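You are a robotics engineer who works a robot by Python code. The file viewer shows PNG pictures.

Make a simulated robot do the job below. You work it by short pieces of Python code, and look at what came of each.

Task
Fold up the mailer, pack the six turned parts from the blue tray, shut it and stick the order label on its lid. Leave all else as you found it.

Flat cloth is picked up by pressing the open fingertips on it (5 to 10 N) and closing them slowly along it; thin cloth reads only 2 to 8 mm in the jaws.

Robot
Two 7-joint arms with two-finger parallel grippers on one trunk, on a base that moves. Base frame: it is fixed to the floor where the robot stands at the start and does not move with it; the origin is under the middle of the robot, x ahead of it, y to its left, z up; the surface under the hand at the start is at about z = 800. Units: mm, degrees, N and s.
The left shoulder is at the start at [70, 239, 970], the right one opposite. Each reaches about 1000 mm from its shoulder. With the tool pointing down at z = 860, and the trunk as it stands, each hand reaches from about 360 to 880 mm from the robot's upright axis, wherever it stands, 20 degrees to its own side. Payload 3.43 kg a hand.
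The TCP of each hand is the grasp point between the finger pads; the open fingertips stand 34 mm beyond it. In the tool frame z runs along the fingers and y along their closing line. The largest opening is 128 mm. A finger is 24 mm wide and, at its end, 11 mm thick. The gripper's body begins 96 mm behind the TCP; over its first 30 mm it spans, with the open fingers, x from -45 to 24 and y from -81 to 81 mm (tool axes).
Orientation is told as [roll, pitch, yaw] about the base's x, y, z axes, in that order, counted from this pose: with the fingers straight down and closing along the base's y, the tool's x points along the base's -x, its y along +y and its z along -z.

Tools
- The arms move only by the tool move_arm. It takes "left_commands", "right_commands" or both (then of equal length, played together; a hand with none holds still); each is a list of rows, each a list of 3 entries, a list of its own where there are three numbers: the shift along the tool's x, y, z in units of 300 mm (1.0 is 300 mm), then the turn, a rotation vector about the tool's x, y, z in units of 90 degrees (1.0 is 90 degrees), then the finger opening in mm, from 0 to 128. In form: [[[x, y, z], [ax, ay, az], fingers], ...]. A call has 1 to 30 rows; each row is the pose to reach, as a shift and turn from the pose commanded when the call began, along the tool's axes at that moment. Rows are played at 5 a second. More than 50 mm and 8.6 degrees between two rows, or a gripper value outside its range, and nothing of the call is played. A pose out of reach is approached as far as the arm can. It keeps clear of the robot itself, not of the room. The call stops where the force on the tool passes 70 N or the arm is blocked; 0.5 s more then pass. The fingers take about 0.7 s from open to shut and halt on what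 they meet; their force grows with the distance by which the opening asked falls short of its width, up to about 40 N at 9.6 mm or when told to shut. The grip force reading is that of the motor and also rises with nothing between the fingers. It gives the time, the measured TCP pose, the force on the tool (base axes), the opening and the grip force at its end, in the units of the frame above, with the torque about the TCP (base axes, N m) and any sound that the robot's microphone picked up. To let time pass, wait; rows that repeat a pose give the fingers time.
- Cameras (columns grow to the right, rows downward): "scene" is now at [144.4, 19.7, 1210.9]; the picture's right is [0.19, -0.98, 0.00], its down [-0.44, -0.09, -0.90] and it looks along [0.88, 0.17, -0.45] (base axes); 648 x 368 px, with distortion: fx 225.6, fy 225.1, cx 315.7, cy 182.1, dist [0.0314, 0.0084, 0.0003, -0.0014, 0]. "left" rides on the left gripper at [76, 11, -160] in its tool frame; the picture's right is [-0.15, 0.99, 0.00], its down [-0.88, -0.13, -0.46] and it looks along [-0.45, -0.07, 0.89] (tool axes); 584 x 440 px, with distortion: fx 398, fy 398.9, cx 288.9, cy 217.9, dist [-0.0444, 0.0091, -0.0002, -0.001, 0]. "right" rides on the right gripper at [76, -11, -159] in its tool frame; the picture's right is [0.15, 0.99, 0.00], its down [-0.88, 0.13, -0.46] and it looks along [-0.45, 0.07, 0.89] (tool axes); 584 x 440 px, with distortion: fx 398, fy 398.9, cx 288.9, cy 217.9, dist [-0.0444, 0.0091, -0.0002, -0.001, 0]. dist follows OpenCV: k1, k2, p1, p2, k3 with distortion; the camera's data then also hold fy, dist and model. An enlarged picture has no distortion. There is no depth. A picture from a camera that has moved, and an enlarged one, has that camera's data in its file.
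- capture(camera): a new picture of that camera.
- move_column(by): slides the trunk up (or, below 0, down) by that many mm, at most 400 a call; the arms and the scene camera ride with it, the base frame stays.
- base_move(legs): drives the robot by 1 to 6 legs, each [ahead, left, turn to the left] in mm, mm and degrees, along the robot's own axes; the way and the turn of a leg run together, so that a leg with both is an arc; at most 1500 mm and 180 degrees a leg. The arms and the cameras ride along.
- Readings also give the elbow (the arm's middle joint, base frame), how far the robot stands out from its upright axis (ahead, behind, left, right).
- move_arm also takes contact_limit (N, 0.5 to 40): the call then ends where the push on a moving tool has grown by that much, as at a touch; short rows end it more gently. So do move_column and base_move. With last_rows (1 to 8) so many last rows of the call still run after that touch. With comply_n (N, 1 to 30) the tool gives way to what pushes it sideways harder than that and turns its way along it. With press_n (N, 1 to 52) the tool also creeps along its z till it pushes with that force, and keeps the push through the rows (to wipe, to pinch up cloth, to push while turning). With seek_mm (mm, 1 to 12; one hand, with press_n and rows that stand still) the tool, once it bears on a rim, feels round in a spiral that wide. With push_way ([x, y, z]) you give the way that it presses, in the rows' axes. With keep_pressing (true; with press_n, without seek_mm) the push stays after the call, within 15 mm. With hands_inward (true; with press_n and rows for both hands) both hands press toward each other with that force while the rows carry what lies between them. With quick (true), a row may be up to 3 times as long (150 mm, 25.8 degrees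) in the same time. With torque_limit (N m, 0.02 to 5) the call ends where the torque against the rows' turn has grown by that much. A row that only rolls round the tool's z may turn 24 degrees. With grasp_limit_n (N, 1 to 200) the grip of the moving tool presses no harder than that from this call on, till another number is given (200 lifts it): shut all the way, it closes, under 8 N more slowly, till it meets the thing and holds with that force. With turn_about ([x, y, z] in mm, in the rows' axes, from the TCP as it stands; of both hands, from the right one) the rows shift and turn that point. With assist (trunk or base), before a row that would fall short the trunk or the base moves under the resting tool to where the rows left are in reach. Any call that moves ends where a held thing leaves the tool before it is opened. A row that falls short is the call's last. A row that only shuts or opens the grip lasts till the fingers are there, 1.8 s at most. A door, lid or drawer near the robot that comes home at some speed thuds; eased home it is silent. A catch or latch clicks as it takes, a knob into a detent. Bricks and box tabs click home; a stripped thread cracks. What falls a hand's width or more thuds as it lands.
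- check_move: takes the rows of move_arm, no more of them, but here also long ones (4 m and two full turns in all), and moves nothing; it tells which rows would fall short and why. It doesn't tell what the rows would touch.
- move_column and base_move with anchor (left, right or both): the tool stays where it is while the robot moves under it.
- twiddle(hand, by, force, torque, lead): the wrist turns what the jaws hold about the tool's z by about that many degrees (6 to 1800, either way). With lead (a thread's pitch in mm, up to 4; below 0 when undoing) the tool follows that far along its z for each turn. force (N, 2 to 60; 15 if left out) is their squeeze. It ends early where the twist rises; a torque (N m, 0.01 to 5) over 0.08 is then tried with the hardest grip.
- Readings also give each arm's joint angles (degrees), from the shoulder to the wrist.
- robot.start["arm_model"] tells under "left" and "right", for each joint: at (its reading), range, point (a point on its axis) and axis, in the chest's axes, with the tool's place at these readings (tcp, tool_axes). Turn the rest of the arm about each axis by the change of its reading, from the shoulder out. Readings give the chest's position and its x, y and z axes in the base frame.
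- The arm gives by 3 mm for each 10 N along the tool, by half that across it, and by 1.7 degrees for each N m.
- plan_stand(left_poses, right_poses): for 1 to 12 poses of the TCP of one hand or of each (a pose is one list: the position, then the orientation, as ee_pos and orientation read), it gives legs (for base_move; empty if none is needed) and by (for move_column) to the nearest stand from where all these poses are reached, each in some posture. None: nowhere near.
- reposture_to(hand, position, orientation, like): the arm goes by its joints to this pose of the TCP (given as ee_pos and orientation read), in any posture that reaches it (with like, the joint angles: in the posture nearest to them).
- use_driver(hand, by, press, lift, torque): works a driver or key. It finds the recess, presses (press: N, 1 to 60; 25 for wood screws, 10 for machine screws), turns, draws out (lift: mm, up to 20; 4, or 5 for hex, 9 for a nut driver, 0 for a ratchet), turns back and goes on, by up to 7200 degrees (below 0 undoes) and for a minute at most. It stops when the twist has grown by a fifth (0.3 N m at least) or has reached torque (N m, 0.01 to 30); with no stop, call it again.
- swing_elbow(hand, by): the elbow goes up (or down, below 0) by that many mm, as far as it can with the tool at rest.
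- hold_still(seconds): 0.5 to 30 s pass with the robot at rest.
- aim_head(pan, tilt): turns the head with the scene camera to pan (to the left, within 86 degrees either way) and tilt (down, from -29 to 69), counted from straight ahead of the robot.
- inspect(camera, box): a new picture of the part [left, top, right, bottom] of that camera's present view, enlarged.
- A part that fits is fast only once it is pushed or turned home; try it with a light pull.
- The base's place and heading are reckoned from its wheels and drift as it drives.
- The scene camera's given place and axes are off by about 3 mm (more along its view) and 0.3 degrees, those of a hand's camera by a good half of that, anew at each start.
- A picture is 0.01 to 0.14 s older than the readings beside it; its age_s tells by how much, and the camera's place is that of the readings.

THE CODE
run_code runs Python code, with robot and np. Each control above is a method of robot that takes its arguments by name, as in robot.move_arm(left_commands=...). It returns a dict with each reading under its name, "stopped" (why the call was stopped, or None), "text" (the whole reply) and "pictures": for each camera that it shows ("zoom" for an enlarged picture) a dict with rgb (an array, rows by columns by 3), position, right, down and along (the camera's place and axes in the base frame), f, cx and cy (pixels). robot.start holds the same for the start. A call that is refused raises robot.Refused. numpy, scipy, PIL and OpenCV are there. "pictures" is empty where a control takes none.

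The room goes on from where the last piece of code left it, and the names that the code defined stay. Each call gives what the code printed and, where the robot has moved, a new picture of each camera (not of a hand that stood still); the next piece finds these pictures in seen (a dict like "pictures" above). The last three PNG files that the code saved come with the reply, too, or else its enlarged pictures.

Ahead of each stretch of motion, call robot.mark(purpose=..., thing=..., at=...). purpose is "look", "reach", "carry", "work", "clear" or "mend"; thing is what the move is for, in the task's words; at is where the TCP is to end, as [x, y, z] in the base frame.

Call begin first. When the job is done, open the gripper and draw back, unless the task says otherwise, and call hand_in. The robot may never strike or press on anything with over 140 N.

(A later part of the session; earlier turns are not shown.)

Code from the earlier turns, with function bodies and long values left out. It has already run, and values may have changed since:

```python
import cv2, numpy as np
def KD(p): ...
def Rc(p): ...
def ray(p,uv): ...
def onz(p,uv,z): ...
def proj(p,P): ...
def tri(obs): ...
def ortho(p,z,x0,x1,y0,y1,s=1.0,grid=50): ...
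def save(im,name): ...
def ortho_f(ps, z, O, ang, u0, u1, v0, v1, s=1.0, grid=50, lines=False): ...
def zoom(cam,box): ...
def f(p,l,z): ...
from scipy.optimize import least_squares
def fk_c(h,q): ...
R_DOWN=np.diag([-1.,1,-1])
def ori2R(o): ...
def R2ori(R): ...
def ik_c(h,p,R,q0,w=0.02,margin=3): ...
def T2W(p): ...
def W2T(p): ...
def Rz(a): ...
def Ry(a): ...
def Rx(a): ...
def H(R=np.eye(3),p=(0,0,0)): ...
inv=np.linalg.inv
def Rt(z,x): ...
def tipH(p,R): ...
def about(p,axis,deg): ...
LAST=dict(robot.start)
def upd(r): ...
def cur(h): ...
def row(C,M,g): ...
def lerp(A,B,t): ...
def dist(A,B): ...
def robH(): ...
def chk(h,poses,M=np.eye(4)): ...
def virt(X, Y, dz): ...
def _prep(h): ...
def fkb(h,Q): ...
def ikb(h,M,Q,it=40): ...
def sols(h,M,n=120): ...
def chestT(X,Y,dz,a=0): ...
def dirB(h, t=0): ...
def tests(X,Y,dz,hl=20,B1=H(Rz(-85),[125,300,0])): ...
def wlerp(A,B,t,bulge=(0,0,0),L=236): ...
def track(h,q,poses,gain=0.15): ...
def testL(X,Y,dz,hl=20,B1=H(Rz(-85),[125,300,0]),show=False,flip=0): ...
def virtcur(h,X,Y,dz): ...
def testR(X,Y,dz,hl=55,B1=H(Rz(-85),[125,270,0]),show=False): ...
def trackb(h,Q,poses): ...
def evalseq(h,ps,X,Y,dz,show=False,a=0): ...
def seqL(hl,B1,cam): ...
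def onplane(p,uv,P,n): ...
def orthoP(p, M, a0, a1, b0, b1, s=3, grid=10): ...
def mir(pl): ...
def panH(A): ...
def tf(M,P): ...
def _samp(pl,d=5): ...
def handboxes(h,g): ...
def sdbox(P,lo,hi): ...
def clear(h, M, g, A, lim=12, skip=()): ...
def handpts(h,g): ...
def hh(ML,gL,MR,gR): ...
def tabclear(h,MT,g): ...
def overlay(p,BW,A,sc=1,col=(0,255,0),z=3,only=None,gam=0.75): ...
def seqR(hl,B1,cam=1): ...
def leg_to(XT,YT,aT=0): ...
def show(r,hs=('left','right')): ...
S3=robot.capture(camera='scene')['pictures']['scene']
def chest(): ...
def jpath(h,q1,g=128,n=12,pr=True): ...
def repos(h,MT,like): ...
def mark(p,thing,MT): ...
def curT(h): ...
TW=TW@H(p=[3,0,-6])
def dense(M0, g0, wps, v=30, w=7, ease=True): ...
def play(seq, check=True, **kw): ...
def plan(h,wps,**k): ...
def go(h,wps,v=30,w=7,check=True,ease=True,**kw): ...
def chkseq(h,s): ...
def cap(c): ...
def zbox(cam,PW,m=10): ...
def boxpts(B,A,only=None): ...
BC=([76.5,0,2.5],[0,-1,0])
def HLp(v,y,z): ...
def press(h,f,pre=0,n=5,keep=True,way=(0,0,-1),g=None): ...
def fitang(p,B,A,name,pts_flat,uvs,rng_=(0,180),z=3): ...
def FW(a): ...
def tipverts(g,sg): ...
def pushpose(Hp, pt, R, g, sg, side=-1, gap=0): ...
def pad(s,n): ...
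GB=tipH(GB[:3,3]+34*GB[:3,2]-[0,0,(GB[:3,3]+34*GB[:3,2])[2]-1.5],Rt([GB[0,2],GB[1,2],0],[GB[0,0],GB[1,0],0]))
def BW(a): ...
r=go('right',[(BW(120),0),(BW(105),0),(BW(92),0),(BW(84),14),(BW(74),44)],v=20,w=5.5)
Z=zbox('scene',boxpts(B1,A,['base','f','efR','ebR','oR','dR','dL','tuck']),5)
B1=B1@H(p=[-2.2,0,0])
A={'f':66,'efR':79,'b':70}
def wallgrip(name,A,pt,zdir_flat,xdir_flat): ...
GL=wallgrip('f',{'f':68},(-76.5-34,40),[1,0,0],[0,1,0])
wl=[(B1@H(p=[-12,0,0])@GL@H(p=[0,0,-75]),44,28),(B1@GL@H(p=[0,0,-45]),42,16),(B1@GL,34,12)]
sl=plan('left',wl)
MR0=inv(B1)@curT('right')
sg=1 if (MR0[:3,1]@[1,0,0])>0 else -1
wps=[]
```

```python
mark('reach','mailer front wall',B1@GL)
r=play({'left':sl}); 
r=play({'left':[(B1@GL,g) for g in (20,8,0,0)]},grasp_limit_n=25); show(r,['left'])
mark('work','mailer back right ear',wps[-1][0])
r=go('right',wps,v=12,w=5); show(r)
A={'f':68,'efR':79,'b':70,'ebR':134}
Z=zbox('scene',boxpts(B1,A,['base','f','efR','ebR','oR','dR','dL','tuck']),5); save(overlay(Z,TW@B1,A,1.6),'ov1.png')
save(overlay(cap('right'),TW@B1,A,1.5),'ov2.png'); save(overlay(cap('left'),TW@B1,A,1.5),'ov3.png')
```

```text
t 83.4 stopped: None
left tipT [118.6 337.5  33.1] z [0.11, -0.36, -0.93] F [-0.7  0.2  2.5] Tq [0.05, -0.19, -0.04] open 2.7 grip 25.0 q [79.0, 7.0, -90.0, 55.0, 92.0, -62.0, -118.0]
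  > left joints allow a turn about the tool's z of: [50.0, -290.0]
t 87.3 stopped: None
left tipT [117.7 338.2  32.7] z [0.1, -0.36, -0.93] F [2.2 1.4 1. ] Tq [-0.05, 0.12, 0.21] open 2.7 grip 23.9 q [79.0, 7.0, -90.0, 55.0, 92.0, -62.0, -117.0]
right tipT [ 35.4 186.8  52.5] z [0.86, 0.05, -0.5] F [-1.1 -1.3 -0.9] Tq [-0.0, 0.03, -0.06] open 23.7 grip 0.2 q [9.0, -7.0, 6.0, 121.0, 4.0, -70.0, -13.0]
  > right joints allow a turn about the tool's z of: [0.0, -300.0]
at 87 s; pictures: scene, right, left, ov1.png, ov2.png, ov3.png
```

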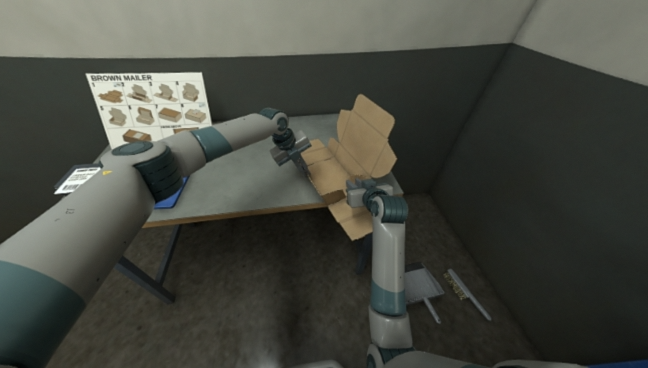

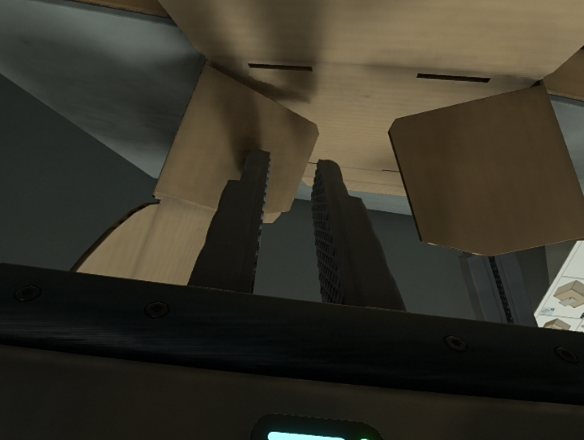

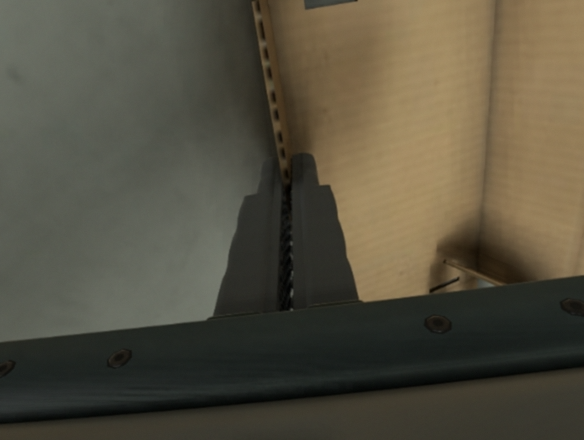

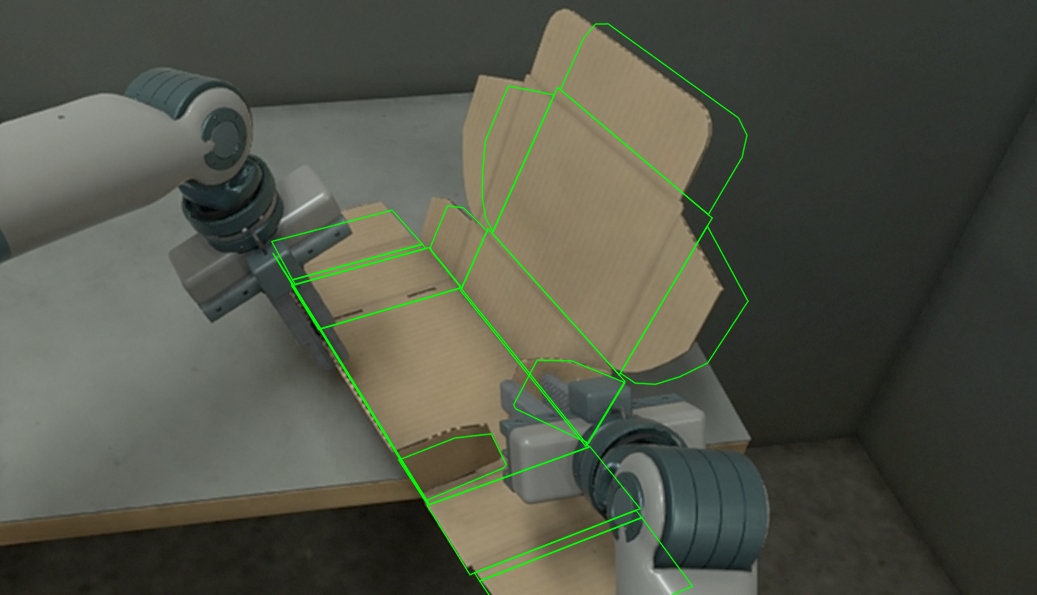

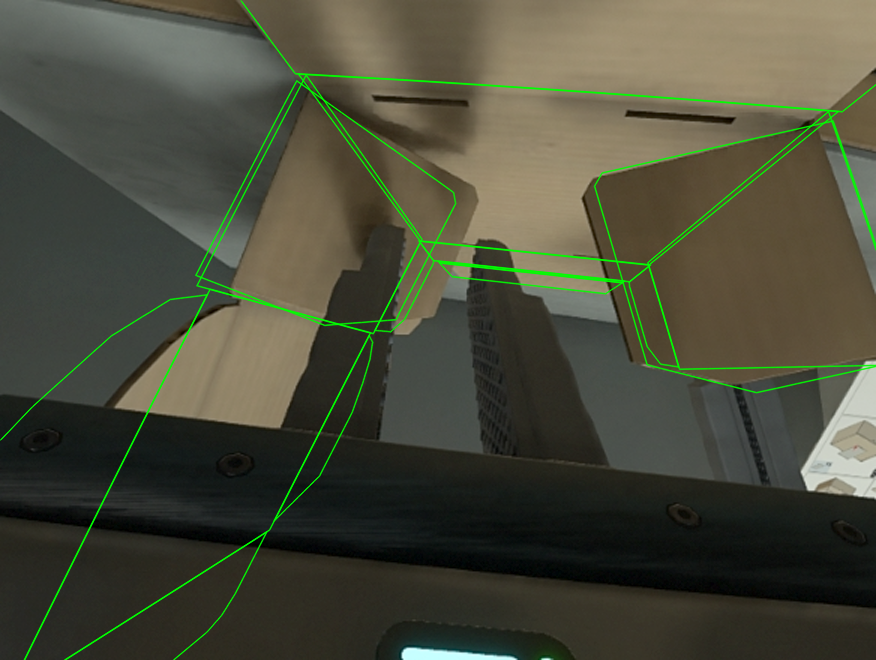

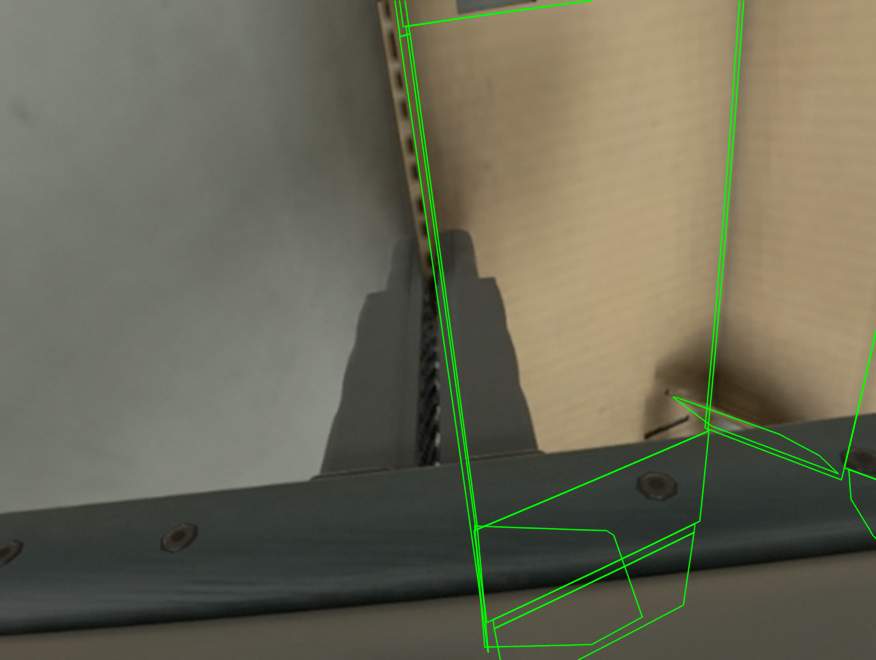

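```python
print('tray corners',[np.round(tf(inv(TW),onz(S3,uv,810))[0]) for uv in [(111,209),(177,207),(199,153),(150,153)]])
A={'f':68,'efR':80,'b':72,'ebR':80}
GLb=inv(B1@H(p=[-1,2,0]))@curT('left'); print(GLb[:3,3]+34*GLb[:3,2])
MR0=curT('right')
RD=Rt([0,0,-1],[0,1,0])
RW=tipH([-150,190,200],RD)
wr=[(B1@H(p=[-4,0,0])@inv(B1)@MR0@H(p=[0,0,-70]),24,25),(lerp(MR0@H(p=[0,0,-110]),RW,.45),45),(RW,72)]
sr=plan('right',wr,v=32,w=7.5)
B2=H(Rz(0),[40,435,0]); Bs=B1@H(p=[-1,2,0])
Bp=[lerp(Bs,B2,t) for t in np.linspace(0,1,9)[1:]]
sl=plan('left',[(H(p=[0,0,2.5 if i<7 else 0.5])@b@GLb,0) for i,b in enumerate(Bp)],v=18,w=4.5)
print(len(sr),len(sl))
sl2=[(curT('left'),0)]*6+sl
n=max(len(sl2),len(sr))
for (ML,gl),(MR,gr) in zip(pad(sl2,n),pad(sr,n)):
    Bk=ML@inv(GLb); print(np.round(Bk[:3,3]),np.round(MR[:3,3]),clear('right',inv(Bk)@MR,gr,A,25),hh(ML,gl,MR,gr), round(tf(inv(TW),boxpts(Bk,A))[:,1].max()))
print(robot.check_move(left_commands=[row(cur('left'),TW@M,g) for M,g in pad(sl2,n)],right_commands=[row(cur('right'),TW@M,g) for M,g in pad(sr,n)])['text'])
```

```text
tray corners [array([  71., 1011.,   10.]), array([ 47., 802.,  10.]), array([350., 792.,  10.]), array([378., 996.,  10.])]
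[-88.8  39.   32.7]
19 18
[104. 242.   0.] [ -4. 185.  75.] [('efR', 'fin+', 19.5), ('ebR', 'tip-', -6.0)] 143 386
[104. 242.   0.] [-25. 185.  87.] [('efR', 'tip+', 23.6), ('ebR', 'tip-', -7.0)] 158 386
[104. 242.   0.] [-46. 185.  99.] [('efR', 'tip+', 23.0), ('ebR', 'tip-', 7.7)] 162 386
[104. 242.   0.] [-60. 185. 110.] [] 165 386
[104. 242.   0.] [-69. 185. 120.] [] 167 386
[104. 242.   0.] [-78. 185. 130.] [] 170 386
[102. 248.   1.] [-87. 185. 141.] [] 173 398
[ 98. 259.   2.] [-96. 184. 151.] [] 177 425
[ 95. 270.   2.] [-105.  184.  161.] [] 183 453
[ 91. 282.   2.] [-114.  184.  171.] [] 189 479
[ 87. 293.   2.] [-120.  185.  179.] [] 191 505
[ 83. 304.   2.] [-124.  185.  187.] [] 190 529
[ 80. 316.   3.] [-128.  186.  194.] [] 187 552
[ 76. 327.   2.] [-132.  187.  201.] [] 188 574
[ 72. 339.   2.] [-136.  187.  208.] [] 186 594
[ 68. 350.   2.] [-140.  188.  216.] [] 173 613
[ 65. 361.   2.] [-144.  189.  223.] [] 165 630
[ 61. 372.   2.] [-148.  190.  230.] [] 164 645
[ 57. 384.   3.] [-150.  190.  234.] [] 164 659
[ 53. 395.   2.] [-150.  190.  234.] [] 161 672
[ 50. 407.   2.] [-150.  190.  234.] [] 159 683
[ 46. 418.   2.] [-150.  190.  234.] [] 157 692
[ 42. 429.   1.] [-150.  190.  234.] [] 155 699
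[ 40. 435.   1.] [-150.  190.  234.] [] 155 702
right hand would fall short: row 9, 10, 11, 12, 13, 14, 15, 16, 17, 18, 19, 20, 21, 22, 23, 24 (row 9: the arm would meet the robot's body; short by 13.0 mm and 7.0 degrees; another posture of the arm reaches the last pose; with assist the robot looks for a place from which the rows are in reach)
at 87 s; pictures: scene
```

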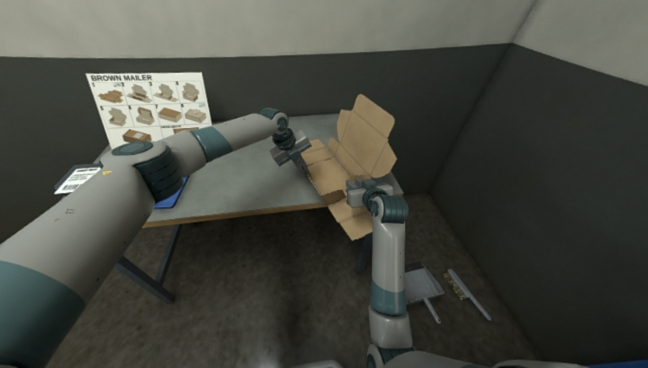

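```python
np.set_printoptions(precision=0,suppress=True,linewidth=200)
Q,mar,pts=sols('right',inv(chest())@TW@RW,200)
for q,m,p in list(zip(Q,mar,pts))[::5][:10]: print(np.round(q),round(m),np.round(p[3]))
print(LAST['right_joint angles'])
for tipw,tl in (([-150,190,200],90),([-110,150,180],90),([-110,150,180],75),([-80,100,170],90)):
  for bul in ((0,0,0),(30,-60,0),(60,-100,0)):
    RWk=tipH(tipw,Rt(dirB(0,tl),[0,1,0])); Aa=wr[0][0]
    ps=[Aa]+[wlerp(Aa,RWk,t,bul) for t in np.linspace(0,1,8)[1:]]
    print(tipw,tl,bul,chk('right',ps,TW)[:150])
```

```text
[ 104.   47. -100.  122.  -81.   86.  -16.] 22 [ 372. -534.   73.]
[ 130.   38. -134.  122.  109.  -61.  157.] 13 [ 353. -485.  208.]
[ 97.  48. -90. 122.  97. -92. 164.] 8 [ 377. -536.   38.]
[ 90.  47. -81. 122.  95. -98. 165.] 7 [ 381. -534.    6.]
[-50. 142.  46. 122. 109. -61. 157.] 5 [ 353. -484.  209.]
[-49. 144.  44. 122. 110. -59. 156.] 3 [ 351. -478.  218.]
[  72.   42.  -57.  122.   90. -114.  166.] 1 [ 391. -510.  -85.]
[-66. 135.  68. 122. -78.  77. -18.] 0 [ 366. -525.  121.]
[-45. 147.  38. 122. 114. -54. 154.] 0 [ 347. -458.  243.]
[-45. 147.  38. 122. 113. -54. 154.] 0 [ 347. -458.  243.]
[9.3, -7.1, 6.0, 120.8, 3.8, -70.3, -12.6]
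[-150, 190, 200] 90 (0, 0, 0) every row is in reach
[-150, 190, 200] 90 (30, -60, 0) every row is in reach
[-150, 190, 200] 90 (60, -100, 0) every row is in reach
[-110, 150, 180] 90 (0, 0, 0) every row is in reach
[-110, 150, 180] 90 (30, -60, 0) every row is in reach
[-110, 150, 180] 90 (60, -100, 0) every row is in reach
[-110, 150, 180] 75 (0, 0, 0) every row is in reach
[-110, 150, 180] 75 (30, -60, 0) every row is in reach
[-110, 150, 180] 75 (60, -100, 0) every row is in reach
[-80, 100, 170] 90 (0, 0, 0) every row is in reach
[-80, 100, 170] 90 (30, -60, 0) every row is in reach
[-80, 100, 170] 90 (60, -100, 0) every row is in reach
at 87 s; pictures: scene
```

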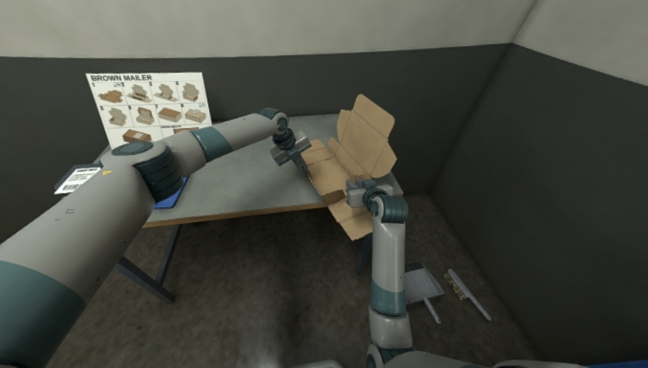

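```python
np.set_printoptions(precision=1,suppress=True,linewidth=200)
RD=Rt([0,0,-1],[0,-1,0]); RW=tipH([-150,185,190],RD)
Aa=wr[0][0]
wr=[wr[0]]+[(wlerp(Aa,RW,t,(20,-50,0)),24+48*t) for t in np.linspace(0,1,6)[1:]]
sr=plan('right',wr,v=32,w=7.5); print(len(sr))
sl2=[(curT('left'),0)]*6+sl
n=max(len(sl2),len(sr))
for (ML,gl),(MR,gr) in zip(pad(sl2,n),pad(sr,n)):
    Bk=ML@inv(GLb); print(np.round(Bk[:3,3]),np.round(MR[:3,3]),clear('right',inv(Bk)@MR,gr,A,25),hh(ML,gl,MR,gr))
print(robot.check_move(left_commands=[row(cur('left'),TW@M,g) for M,g in pad(sl2,n)],right_commands=[row(cur('right'),TW@M,g) for M,g in pad(sr,n)])['text'])
```

```text
18
[104. 242.   0.] [ -4. 185.  75.] [('efR', 'fin+', 19.5), ('ebR', 'tip-', -6.0)] 143
[104. 242.   0.] [-25. 185.  87.] [('efR', 'tip+', 23.6), ('ebR', 'tip-', -7.0)] 159
[104. 242.   0.] [-46. 185.  99.] [('efR', 'tip+', 23.1), ('ebR', 'tip-', 8.5)] 162
[104. 242.   0.] [-54. 185. 107.] [('ebR', 'tip-', 18.7)] 163
[104. 242.   0.] [-52. 185. 112.] [('ebR', 'tip-', 19.2)] 162
[104. 242.   0.] [-50. 185. 116.] [('ebR', 'tip-', 20.1)] 161
[102. 248.   1.] [-53. 185. 121.] [] 163
[ 98. 259.   2.] [-57. 185. 127.] [] 168
[ 95. 270.   2.] [-61. 185. 132.] [] 173
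[ 91. 282.   2.] [-70. 185. 139.] [] 180
[ 87. 293.   2.] [-79. 185. 146.] [] 188
[ 83. 304.   2.] [-88. 185. 154.] [] 194
[ 80. 316.   3.] [-99. 185. 165.] [] 199
[ 76. 327.   2.] [-110.  184.  175.] [] 203
[ 72. 339.   2.] [-121.  184.  187.] [] 208
[ 68. 350.   2.] [-133.  185.  202.] [] 209
[ 65. 361.   2.] [-144.  185.  217.] [] 207
[ 61. 372.   2.] [-150.  185.  224.] [] 207
[ 57. 384.   3.] [-150.  185.  224.] [] 210
[ 53. 395.   2.] [-150.  185.  224.] [] 210
[ 50. 407.   2.] [-150.  185.  224.] [] 210
[ 46. 418.   2.] [-150.  185.  224.] [] 210
[ 42. 429.   1.] [-150.  185.  224.] [] 209
[ 40. 435.   1.] [-150.  185.  224.] [] 207
every row is in reach
at 87 s; pictures: scene
```

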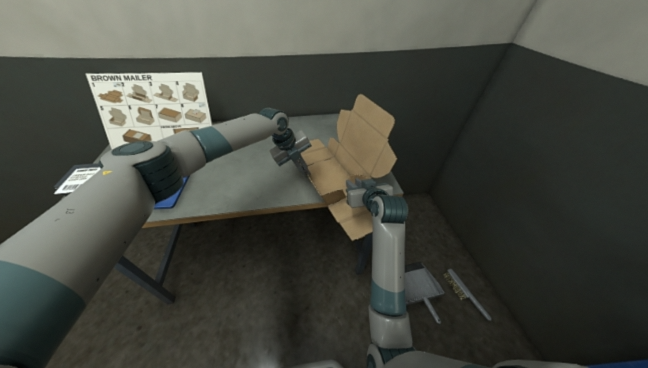

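```python
mark('carry','mailer',sl[-1][0])
r=play({'left':sl2,'right':sr}); show(r)
Bk=curT('left')@inv(GLb); print(Bk[:3,3],R2ori(Bk[:3,:3]@R_DOWN))
Z=zbox('scene',boxpts(B2,A),5); save(overlay(Z,TW@B2,A,1.6),'ov1.png')
save(overlay(cap('right'),TW@B2,A,1.5),'ov2.png')
```

```text
t 92.7 stopped: None
left tipT [-46.8 474.7  35.7] z [0.38, 0.0, -0.92] F [-0.5 -0.7  0. ] Tq [-0.08, -0.01, -0.1] open 2.7 grip 23.6 q [78.0, 26.0, -97.0, 114.0, 53.0, -84.0, 3.0]
right tipT [-147.5  182.3  189.5] z [-0.0, -0.0, -1.0] F [0.3 0.4 0.2] Tq [0.03, 0.01, 0.02] open 72.0 grip 0.1 q [70.0, 43.0, -55.0, 123.0, 88.0, -115.0, -16.0]
  > left joints allow a turn about the tool's z of: [200.0, -210.0]
  > right joints allow a turn about the tool's z of: [180.0, -150.0]
[ 41.8 435.    3.2] [ 0.3 -0.3 -0.6]
at 93 s; pictures: scene, right, left, ov1.png, ov2.png
```

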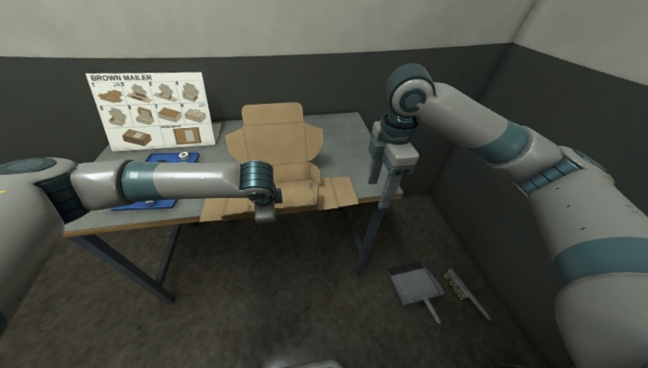

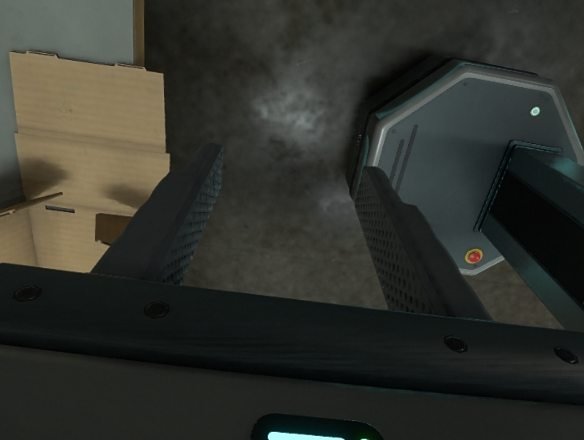

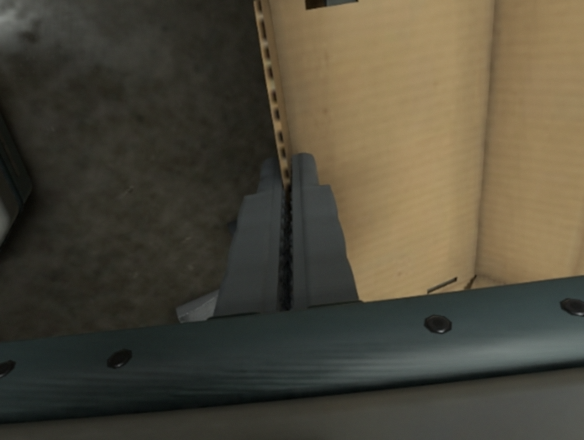

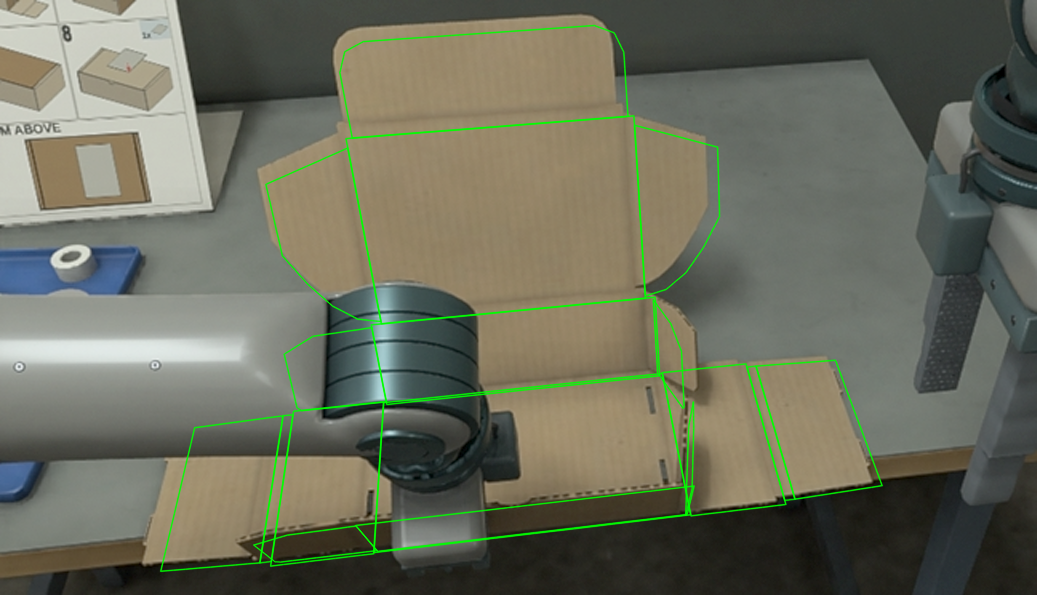

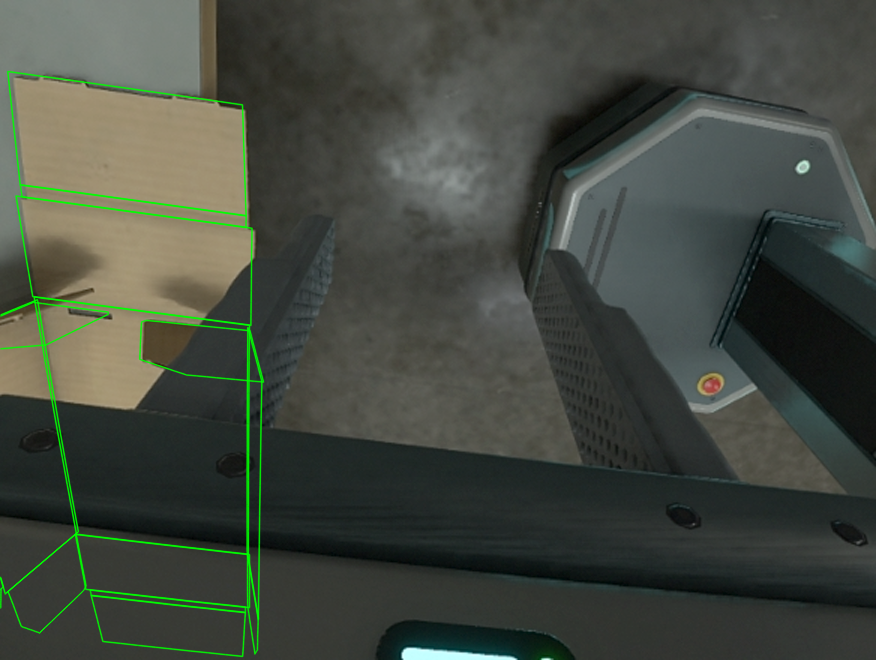

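```python
mark('reach','mailer floor',B2@tipH([0,-60,190],RD))
r=upd(robot.base_move(legs=[leg_to(-490,565)],anchor='left')); show(r)
rb=inv(TW)@robH(); print(rb[:3,3],np.degrees(np.arctan2(rb[1,0],rb[0,0])))
Bk=curT('left')@inv(GLb); print(Bk[:3,3],R2ori(Bk[:3,:3]@R_DOWN))
B2=H(Rz(R2ori(Bk[:3,:3]@R_DOWN)[2]),[Bk[0,3],Bk[1,3],0])
A={'f':68,'efR':80,'b':72,'ebR':65}
Z=zbox('scene',boxpts(B2,A),5); save(overlay(Z,TW@B2,A,1.6),'ov1.png')
save(overlay(cap('right'),TW@B2,A,1.5),'ov2.png')
```

```text
t 97.8 stopped: None
left tipT [-43.4 475.3  34. ] z [0.38, 0.0, -0.92] F [-0.6  0.3 -0.1] Tq [-0.09, -0.02, 0.04] open 2.7 grip 24.0 q [73.0, 1.0, -98.0, 120.0, 51.0, -102.0, 28.0]
right tipT [ 13.  340.7 190. ] z [-0.0, 0.0, -1.0] F [-0.4  0.7  0.5] Tq [-0.0, -0.02, 0.0] open 72.0 grip 0.1 q [70.0, 43.0, -55.0, 123.0, 88.0, -115.0, -16.0]
[-490.6  563.4 -800. ] 0.2000000000000024
[ 45.4 435.9   1.5] [ 0.3 -0.3 -0.4]
at 98 s; pictures: scene, right, left, ov1.png, ov2.png
```

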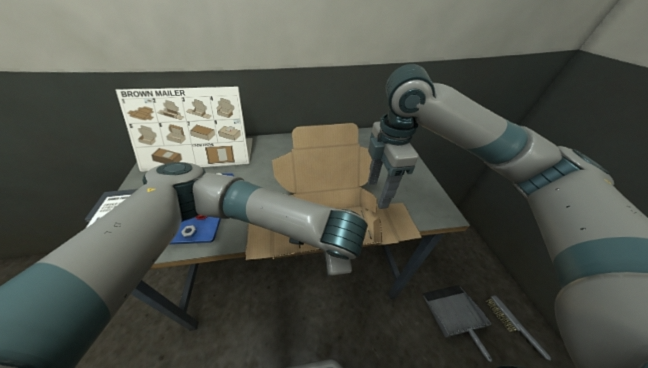

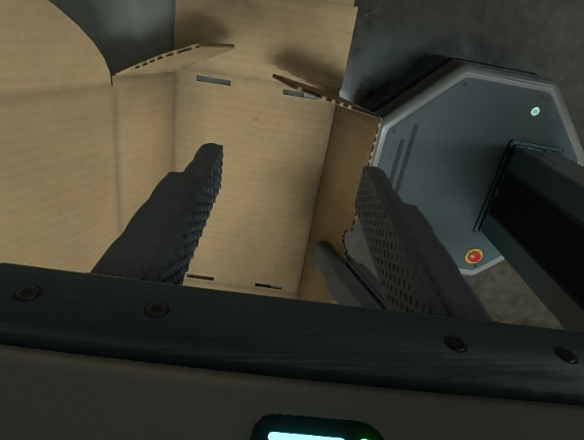

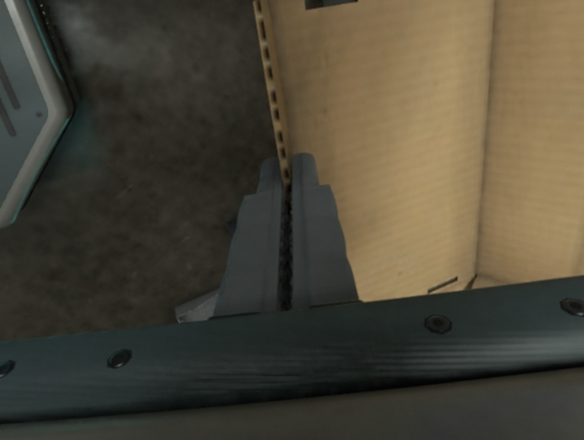

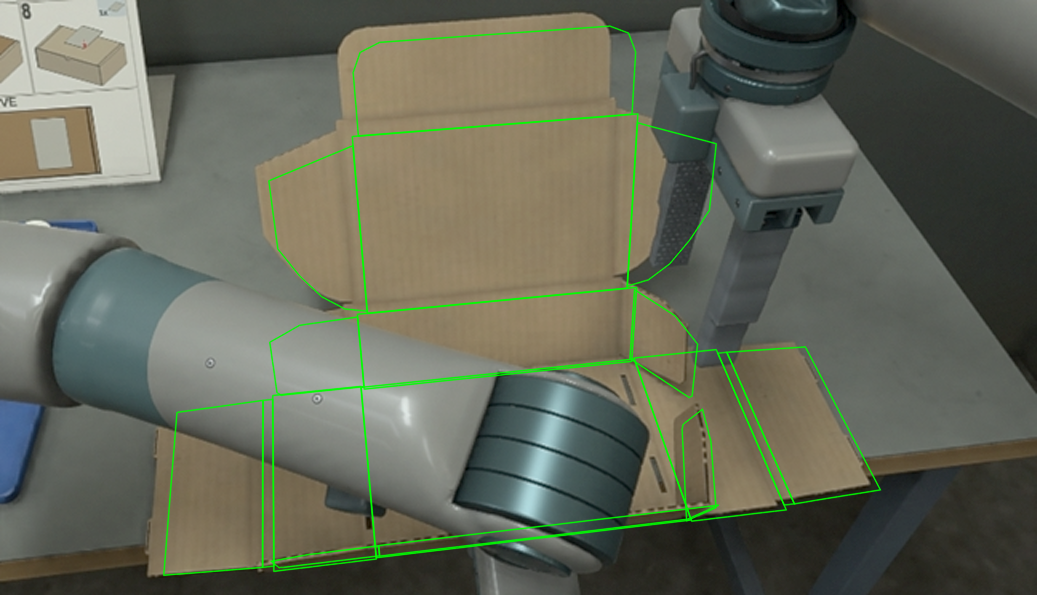

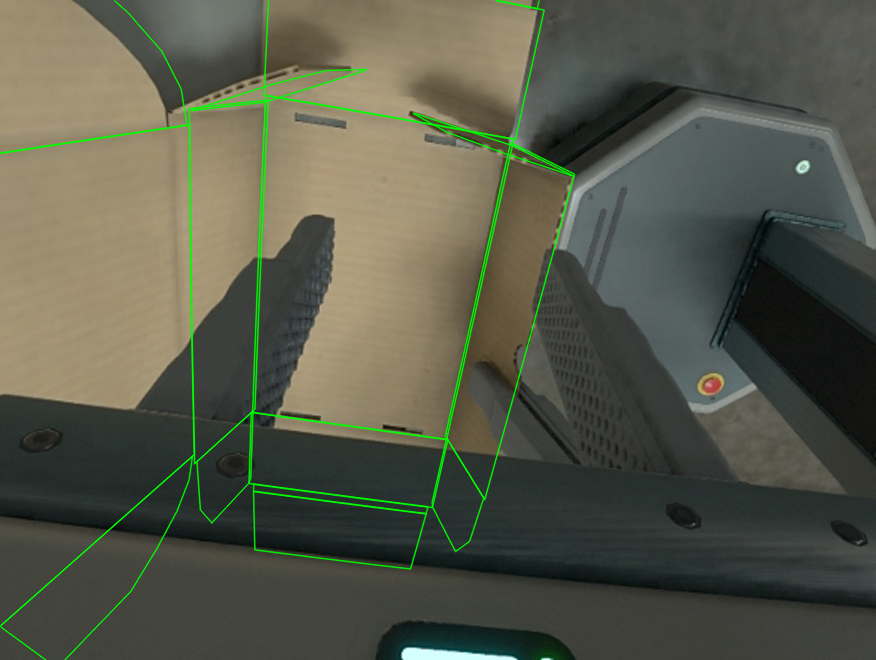

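```python
def fit(obs,B,A,free,pose=True,pr=True):
    # obs: (picture, panel, flat point (x,y,z), pixel)
    def unpack(x):
        Bn=B@H(Rz(x[2]),[x[0],x[1],0]) if pose else B; An=dict(A); An.update({k:x[3+i] for i,k in enumerate(free)}); return Bn,An
    def res(x):
        Bn,An=unpack(x); Hs=panH(An)
        return np.r_[np.concatenate([proj(p,tf(TW@Bn@Hs[n],pt))[0]-uv for p,n,pt,uv in obs]),1e-3*x[:3]]
    s=least_squares(res,np.r_[0,0,0,[A.get(k,0) for k in free]]); Bn,An=unpack(s.x)
    if pr: print('B',Bn[:2,3],round(np.degrees(np.arctan2(Bn[1,0],Bn[0,0])),1),{k:round(float(An[k]),1) for k in free},'res',np.round(s.fun[:-3],1))
    return Bn,An
Rp=cap('right'); Sp=cap('scene')
Za=zoom('right',[100,20,400,140]); save(Za['rgb'],'a.png')
Mv=TW@B2@H(np.c_[[0,-1,0],[1,0,0],[0,0,1]],[0,0,3])
save(orthoP([Rp,Za],Mv,-200,200,-120,120,2.6,20),'o_r.png')
Zs=zoom('scene',[130,190,480,290])
save(orthoP([Sp,Zs],TW@H(np.c_[[0,-1,0],[1,0,0],[0,0,1]]),-1250,50,-100,200,0.9,50),'o_s.png')
```

```text
at 98 s; pictures: a.png, o_r.png, o_s.png
```

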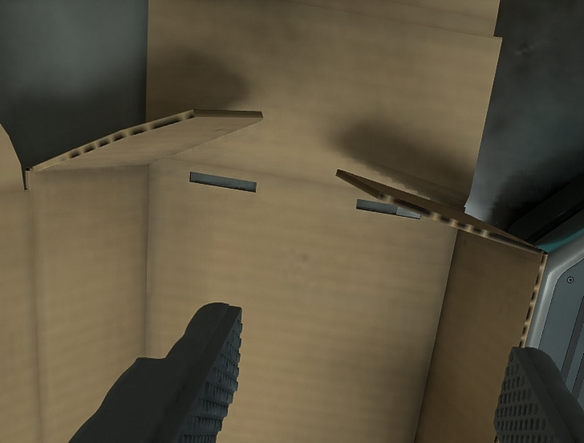

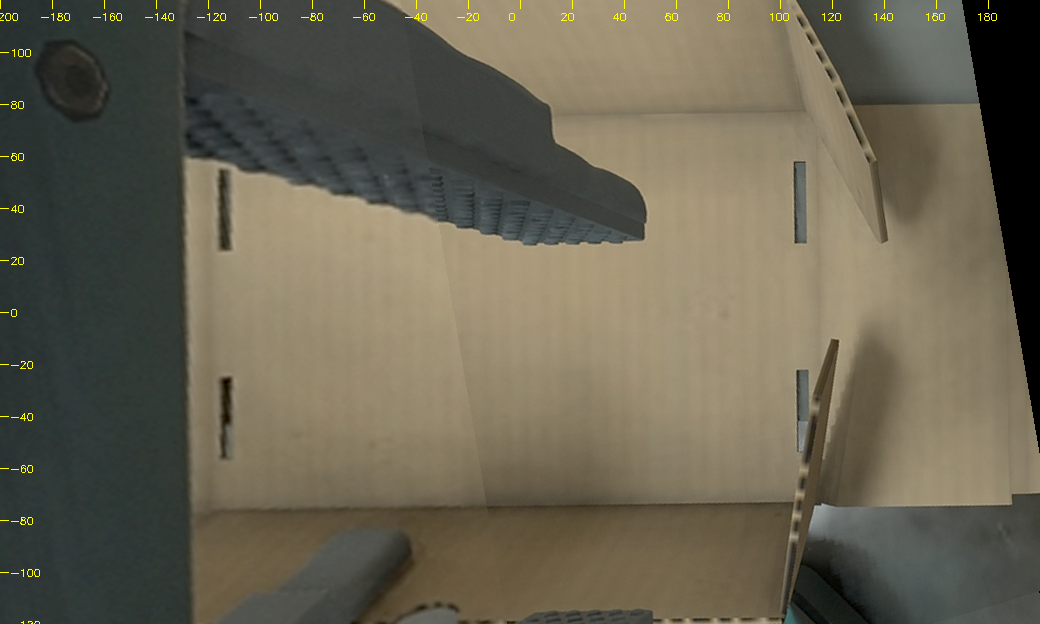

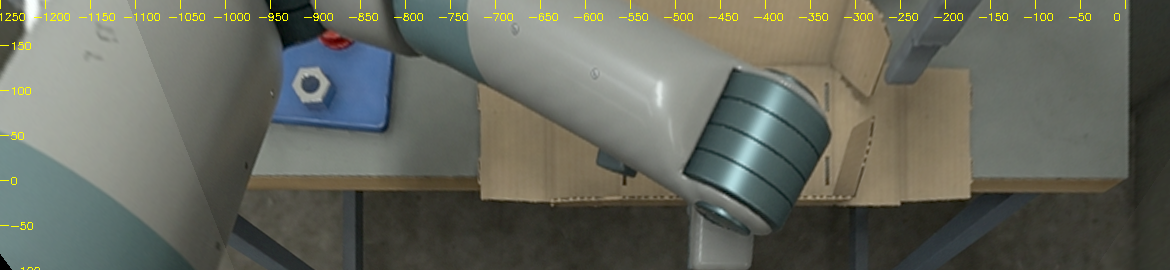

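```python
B2W=TW@B2@H(Rz(0.7),[1,2.5,0]); TW=TW@H(p=[3,0,0]); RT=TW[:3,:3]; B2=inv(TW)@B2W; print(B2[:3,3])
B2,A=fit([(Za,'ebR',(131,-186,1.5),(193,113)),(Za,'ebR',(82,-186,1.5),(262,116)),(Za,'ebR',(146.5,-114.5,1.5),(32,170)),
          (Za,'efR',(-82,-186,1.5),(338,173)),(Za,'efR',(-146.5,-114.5,1.5),(543,251))],B2,A,['b','ebR','f','efR'],pose=False)
sr=plan('right',[(B2@tipH([8,-62,95],RD),56,30),(B2@tipH([8,-62,12],RD),50,22)])
ML=inv(B2)@curT('left')
for M,g in sr: print(np.round((inv(B2)@M)[:3,3]),clear('right',inv(B2)@M,g,A,15),hh(B2@ML,3,M,g))
print(chkseq('right',sr+[(B2@tipH([8,-62,0],RD),50)]))
MRf=tipH([8,-62,3],RD)
def earpath(name,wall,s,spec,hgt=38,g=0,tilt=42):
    out=[]
    for al,th,r_,hd,gap in spec:
        A2=dict(A); A2[wall]=th; A2[name]=al; Rr=Rt(dirB(hd,tilt),[0,0,-1])
        M=pushpose(panH(A2)[name],(s*(76.5+hgt),114.5+r_),Rr,g,0,gap=gap); out.append((M,A2))
    return out
ef=earpath('efL','f',-1,[(0,66,48,-76,16),(10,69,50,-76,0),(35,72,52,-78,0),(60,73,52,-80,0),(85,73,52,-82,0),(105,72,52,-82,0),(121,71,52,-80,0),(133,70,52,-78,0)])
for M,A2 in ef: print(np.round(M[:3,3]+34*M[:3,2]),clear('left',M,0,A2,18),hh(M,0,MRf,50),tabclear('left',B2@M,0))
up=ML@H(p=[0,0,-58])
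wl=[(B2@ML@H(p=[0,0,-6]),30,8),(B2@up,30,22),(B2@H(p=[-18,0,18])@lerp(up,ef[0][0],.5),10),(B2@H(p=[-5,8,14])@ef[0][0],0),(B2@ef[0][0],0,14)]+[(B2@M,0,13,5) for M,_ in ef[1:]]
sl=plan('left',wl); print(len(sl))
for M,g in sl[:16]: print(np.round((inv(B2)@M)[:3,3]),round(g),clear('left',inv(B2)@M,g,A,12),hh(inv(B2)@M,g,MRf,50))
print(chkseq('left',sl))
```

```text
[ 43.4 438.4   0. ]
B [ 43.4 438.4] 0.3 {'b': 65.4, 'ebR': 64.4, 'f': 67.6, 'efR': 79.7} res [ 0.6  0.6  1.4 -1.3 -1.4 -2.8 -1.5 -0.5  0.8  0.2]
[-29. -93. 212.] [] 74
[-18. -84. 188.] [] 66
[ -7. -75. 164.] [] 48
[  3. -66. 140.] [] 38
[  8. -62. 118.] [] 33
[  8. -62.  97.] [] 26
[  8. -62.  77.] [] 22
[  8. -62.  56.] [] 22
[  8. -62.  46.] [('base', 'tip+', 9.0)] 22
every row is in reach
[-121.  162.   23.] [('efL', 'tip+', 12.4)] 208 71.4
[-97. 167.  34.] [('efL', 'tip+', -0.3)] 201 52.5
[-72. 166.  43.] [('efL', 'tip+', 0.9)] 193 39.8
[-51. 152.  49.] [('efL', 'tip+', 0.7)] 176 40.1
[-39. 129.  53.] [('efL', 'tip-', -0.1)] 154 43.8
[-38. 113.  54.] [('efL', 'tip-', 0.4)] 139 45.2
[-41.  98.  54.] [('efL', 'tip-', 0.6)] 127 45.1
[-46.  88.  53.] [('efL', 'tip-', -0.4)] 118 44.1
25
[-104.   37.   69.] 17 [('f', 'tip-', 6.7)] 23
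[-110.   37.   83.] 30 [] 33
[-118.   37.  103.] 30 [] 51
[-126.   41.  118.] 29 [] 63
[-131.   61.  113.] 24 [] 82
[-136.   81.  108.] 18 [('f', 'tip+', 11.0)] 104
[-141.  101.  103.] 13 [('f', 'tip+', 11.0)] 124
[-143.  121.   96.] 9 [] 143
[-140.  143.   85.] 6 [] 162
[-137.  165.   75.] 4 [] 182
[-133.  187.   64.] 1 [] 202
[-130.  191.   53.] 0 [] 208
[-123.  188.   48.] 0 [('efL', 'tip+', 9.3)] 206
[-111.  190.   53.] 0 [('efL', 'tip+', -2.4)] 203
[-100.  191.   58.] 0 [('efL', 'tip+', -6.7)] 200
[-88. 191.  62.] 0 [('efL', 'tip-', -5.0)] 196
every row is in reach
at 98 s; pictures: scene
```

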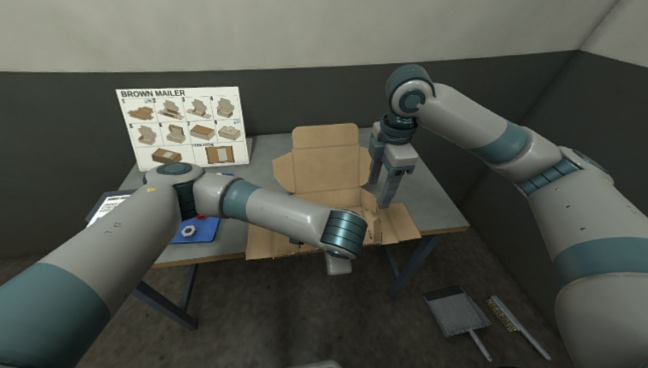

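```python
sr=plan('right',[(B2@tipH([8,-70,95],RD),56,30),(B2@tipH([8,-70,12],RD),50,22)])
mark('work','mailer floor, held down',B2@tipH([8,-70,3],RD))
r=play({'right':sr}); r=press('right',10,pre=5,n=3); show(r)
mark('work','mailer front left ear',sl[-1][0])
r=play({'left':sl}); show(r)
A2=dict(A,f=70,efL=133)
save(overlay(cap('left'),TW@B2,A2,1.5),'ov3.png')
Z=zbox('scene',boxpts(B2,A),5); save(overlay(Z,TW@B2,A2,1.6),'ov1.png')
```

```text
t 101.2 stopped: None
left tipT [-47.  474.2  32.1] z [0.38, 0.0, -0.93] F [ 0.7  0.2 -3.2] Tq [-0.12, -0.02, 0.01] open 2.7 grip 24.3 q [73.0, 1.0, -98.0, 120.0, 51.0, -102.0, 27.0]
right tipT [ 53.5 367.8   2.6] z [-0.0, 0.0, -1.0] F [-3.3 -0.2 13.5] Tq [-0.07, 0.04, -0.02] open 50.9 grip 0.0 q [64.0, 41.0, -78.0, 111.0, 70.0, -92.0, -23.0]
  > right joints allow a turn about the tool's z of: [200.0, -150.0]
t 107.3 stopped: None
left tipT [ -1.6 527.1  55.8] z [0.15, -0.72, -0.67] F [0.5 1.3 0.5] Tq [-0.02, 0.01, 0.01] open 0.6 grip 0.1 q [72.0, 39.0, -100.0, 124.0, 53.0, -34.0, 17.0]
right tipT [ 53.1 369.5   2.7] z [0.0, 0.0, -1.0] F [ 0.8  0.2 10.3] Tq [0.0, 0.02, -0.1] open 50.7 grip 0.1 q [64.0, 41.0, -77.0, 111.0, 70.0, -92.0, -23.0]
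  > left joints allow a turn about the tool's z of: [290.0, -210.0]
at 107 s; pictures: scene, right, left, ov3.png, ov1.png
```

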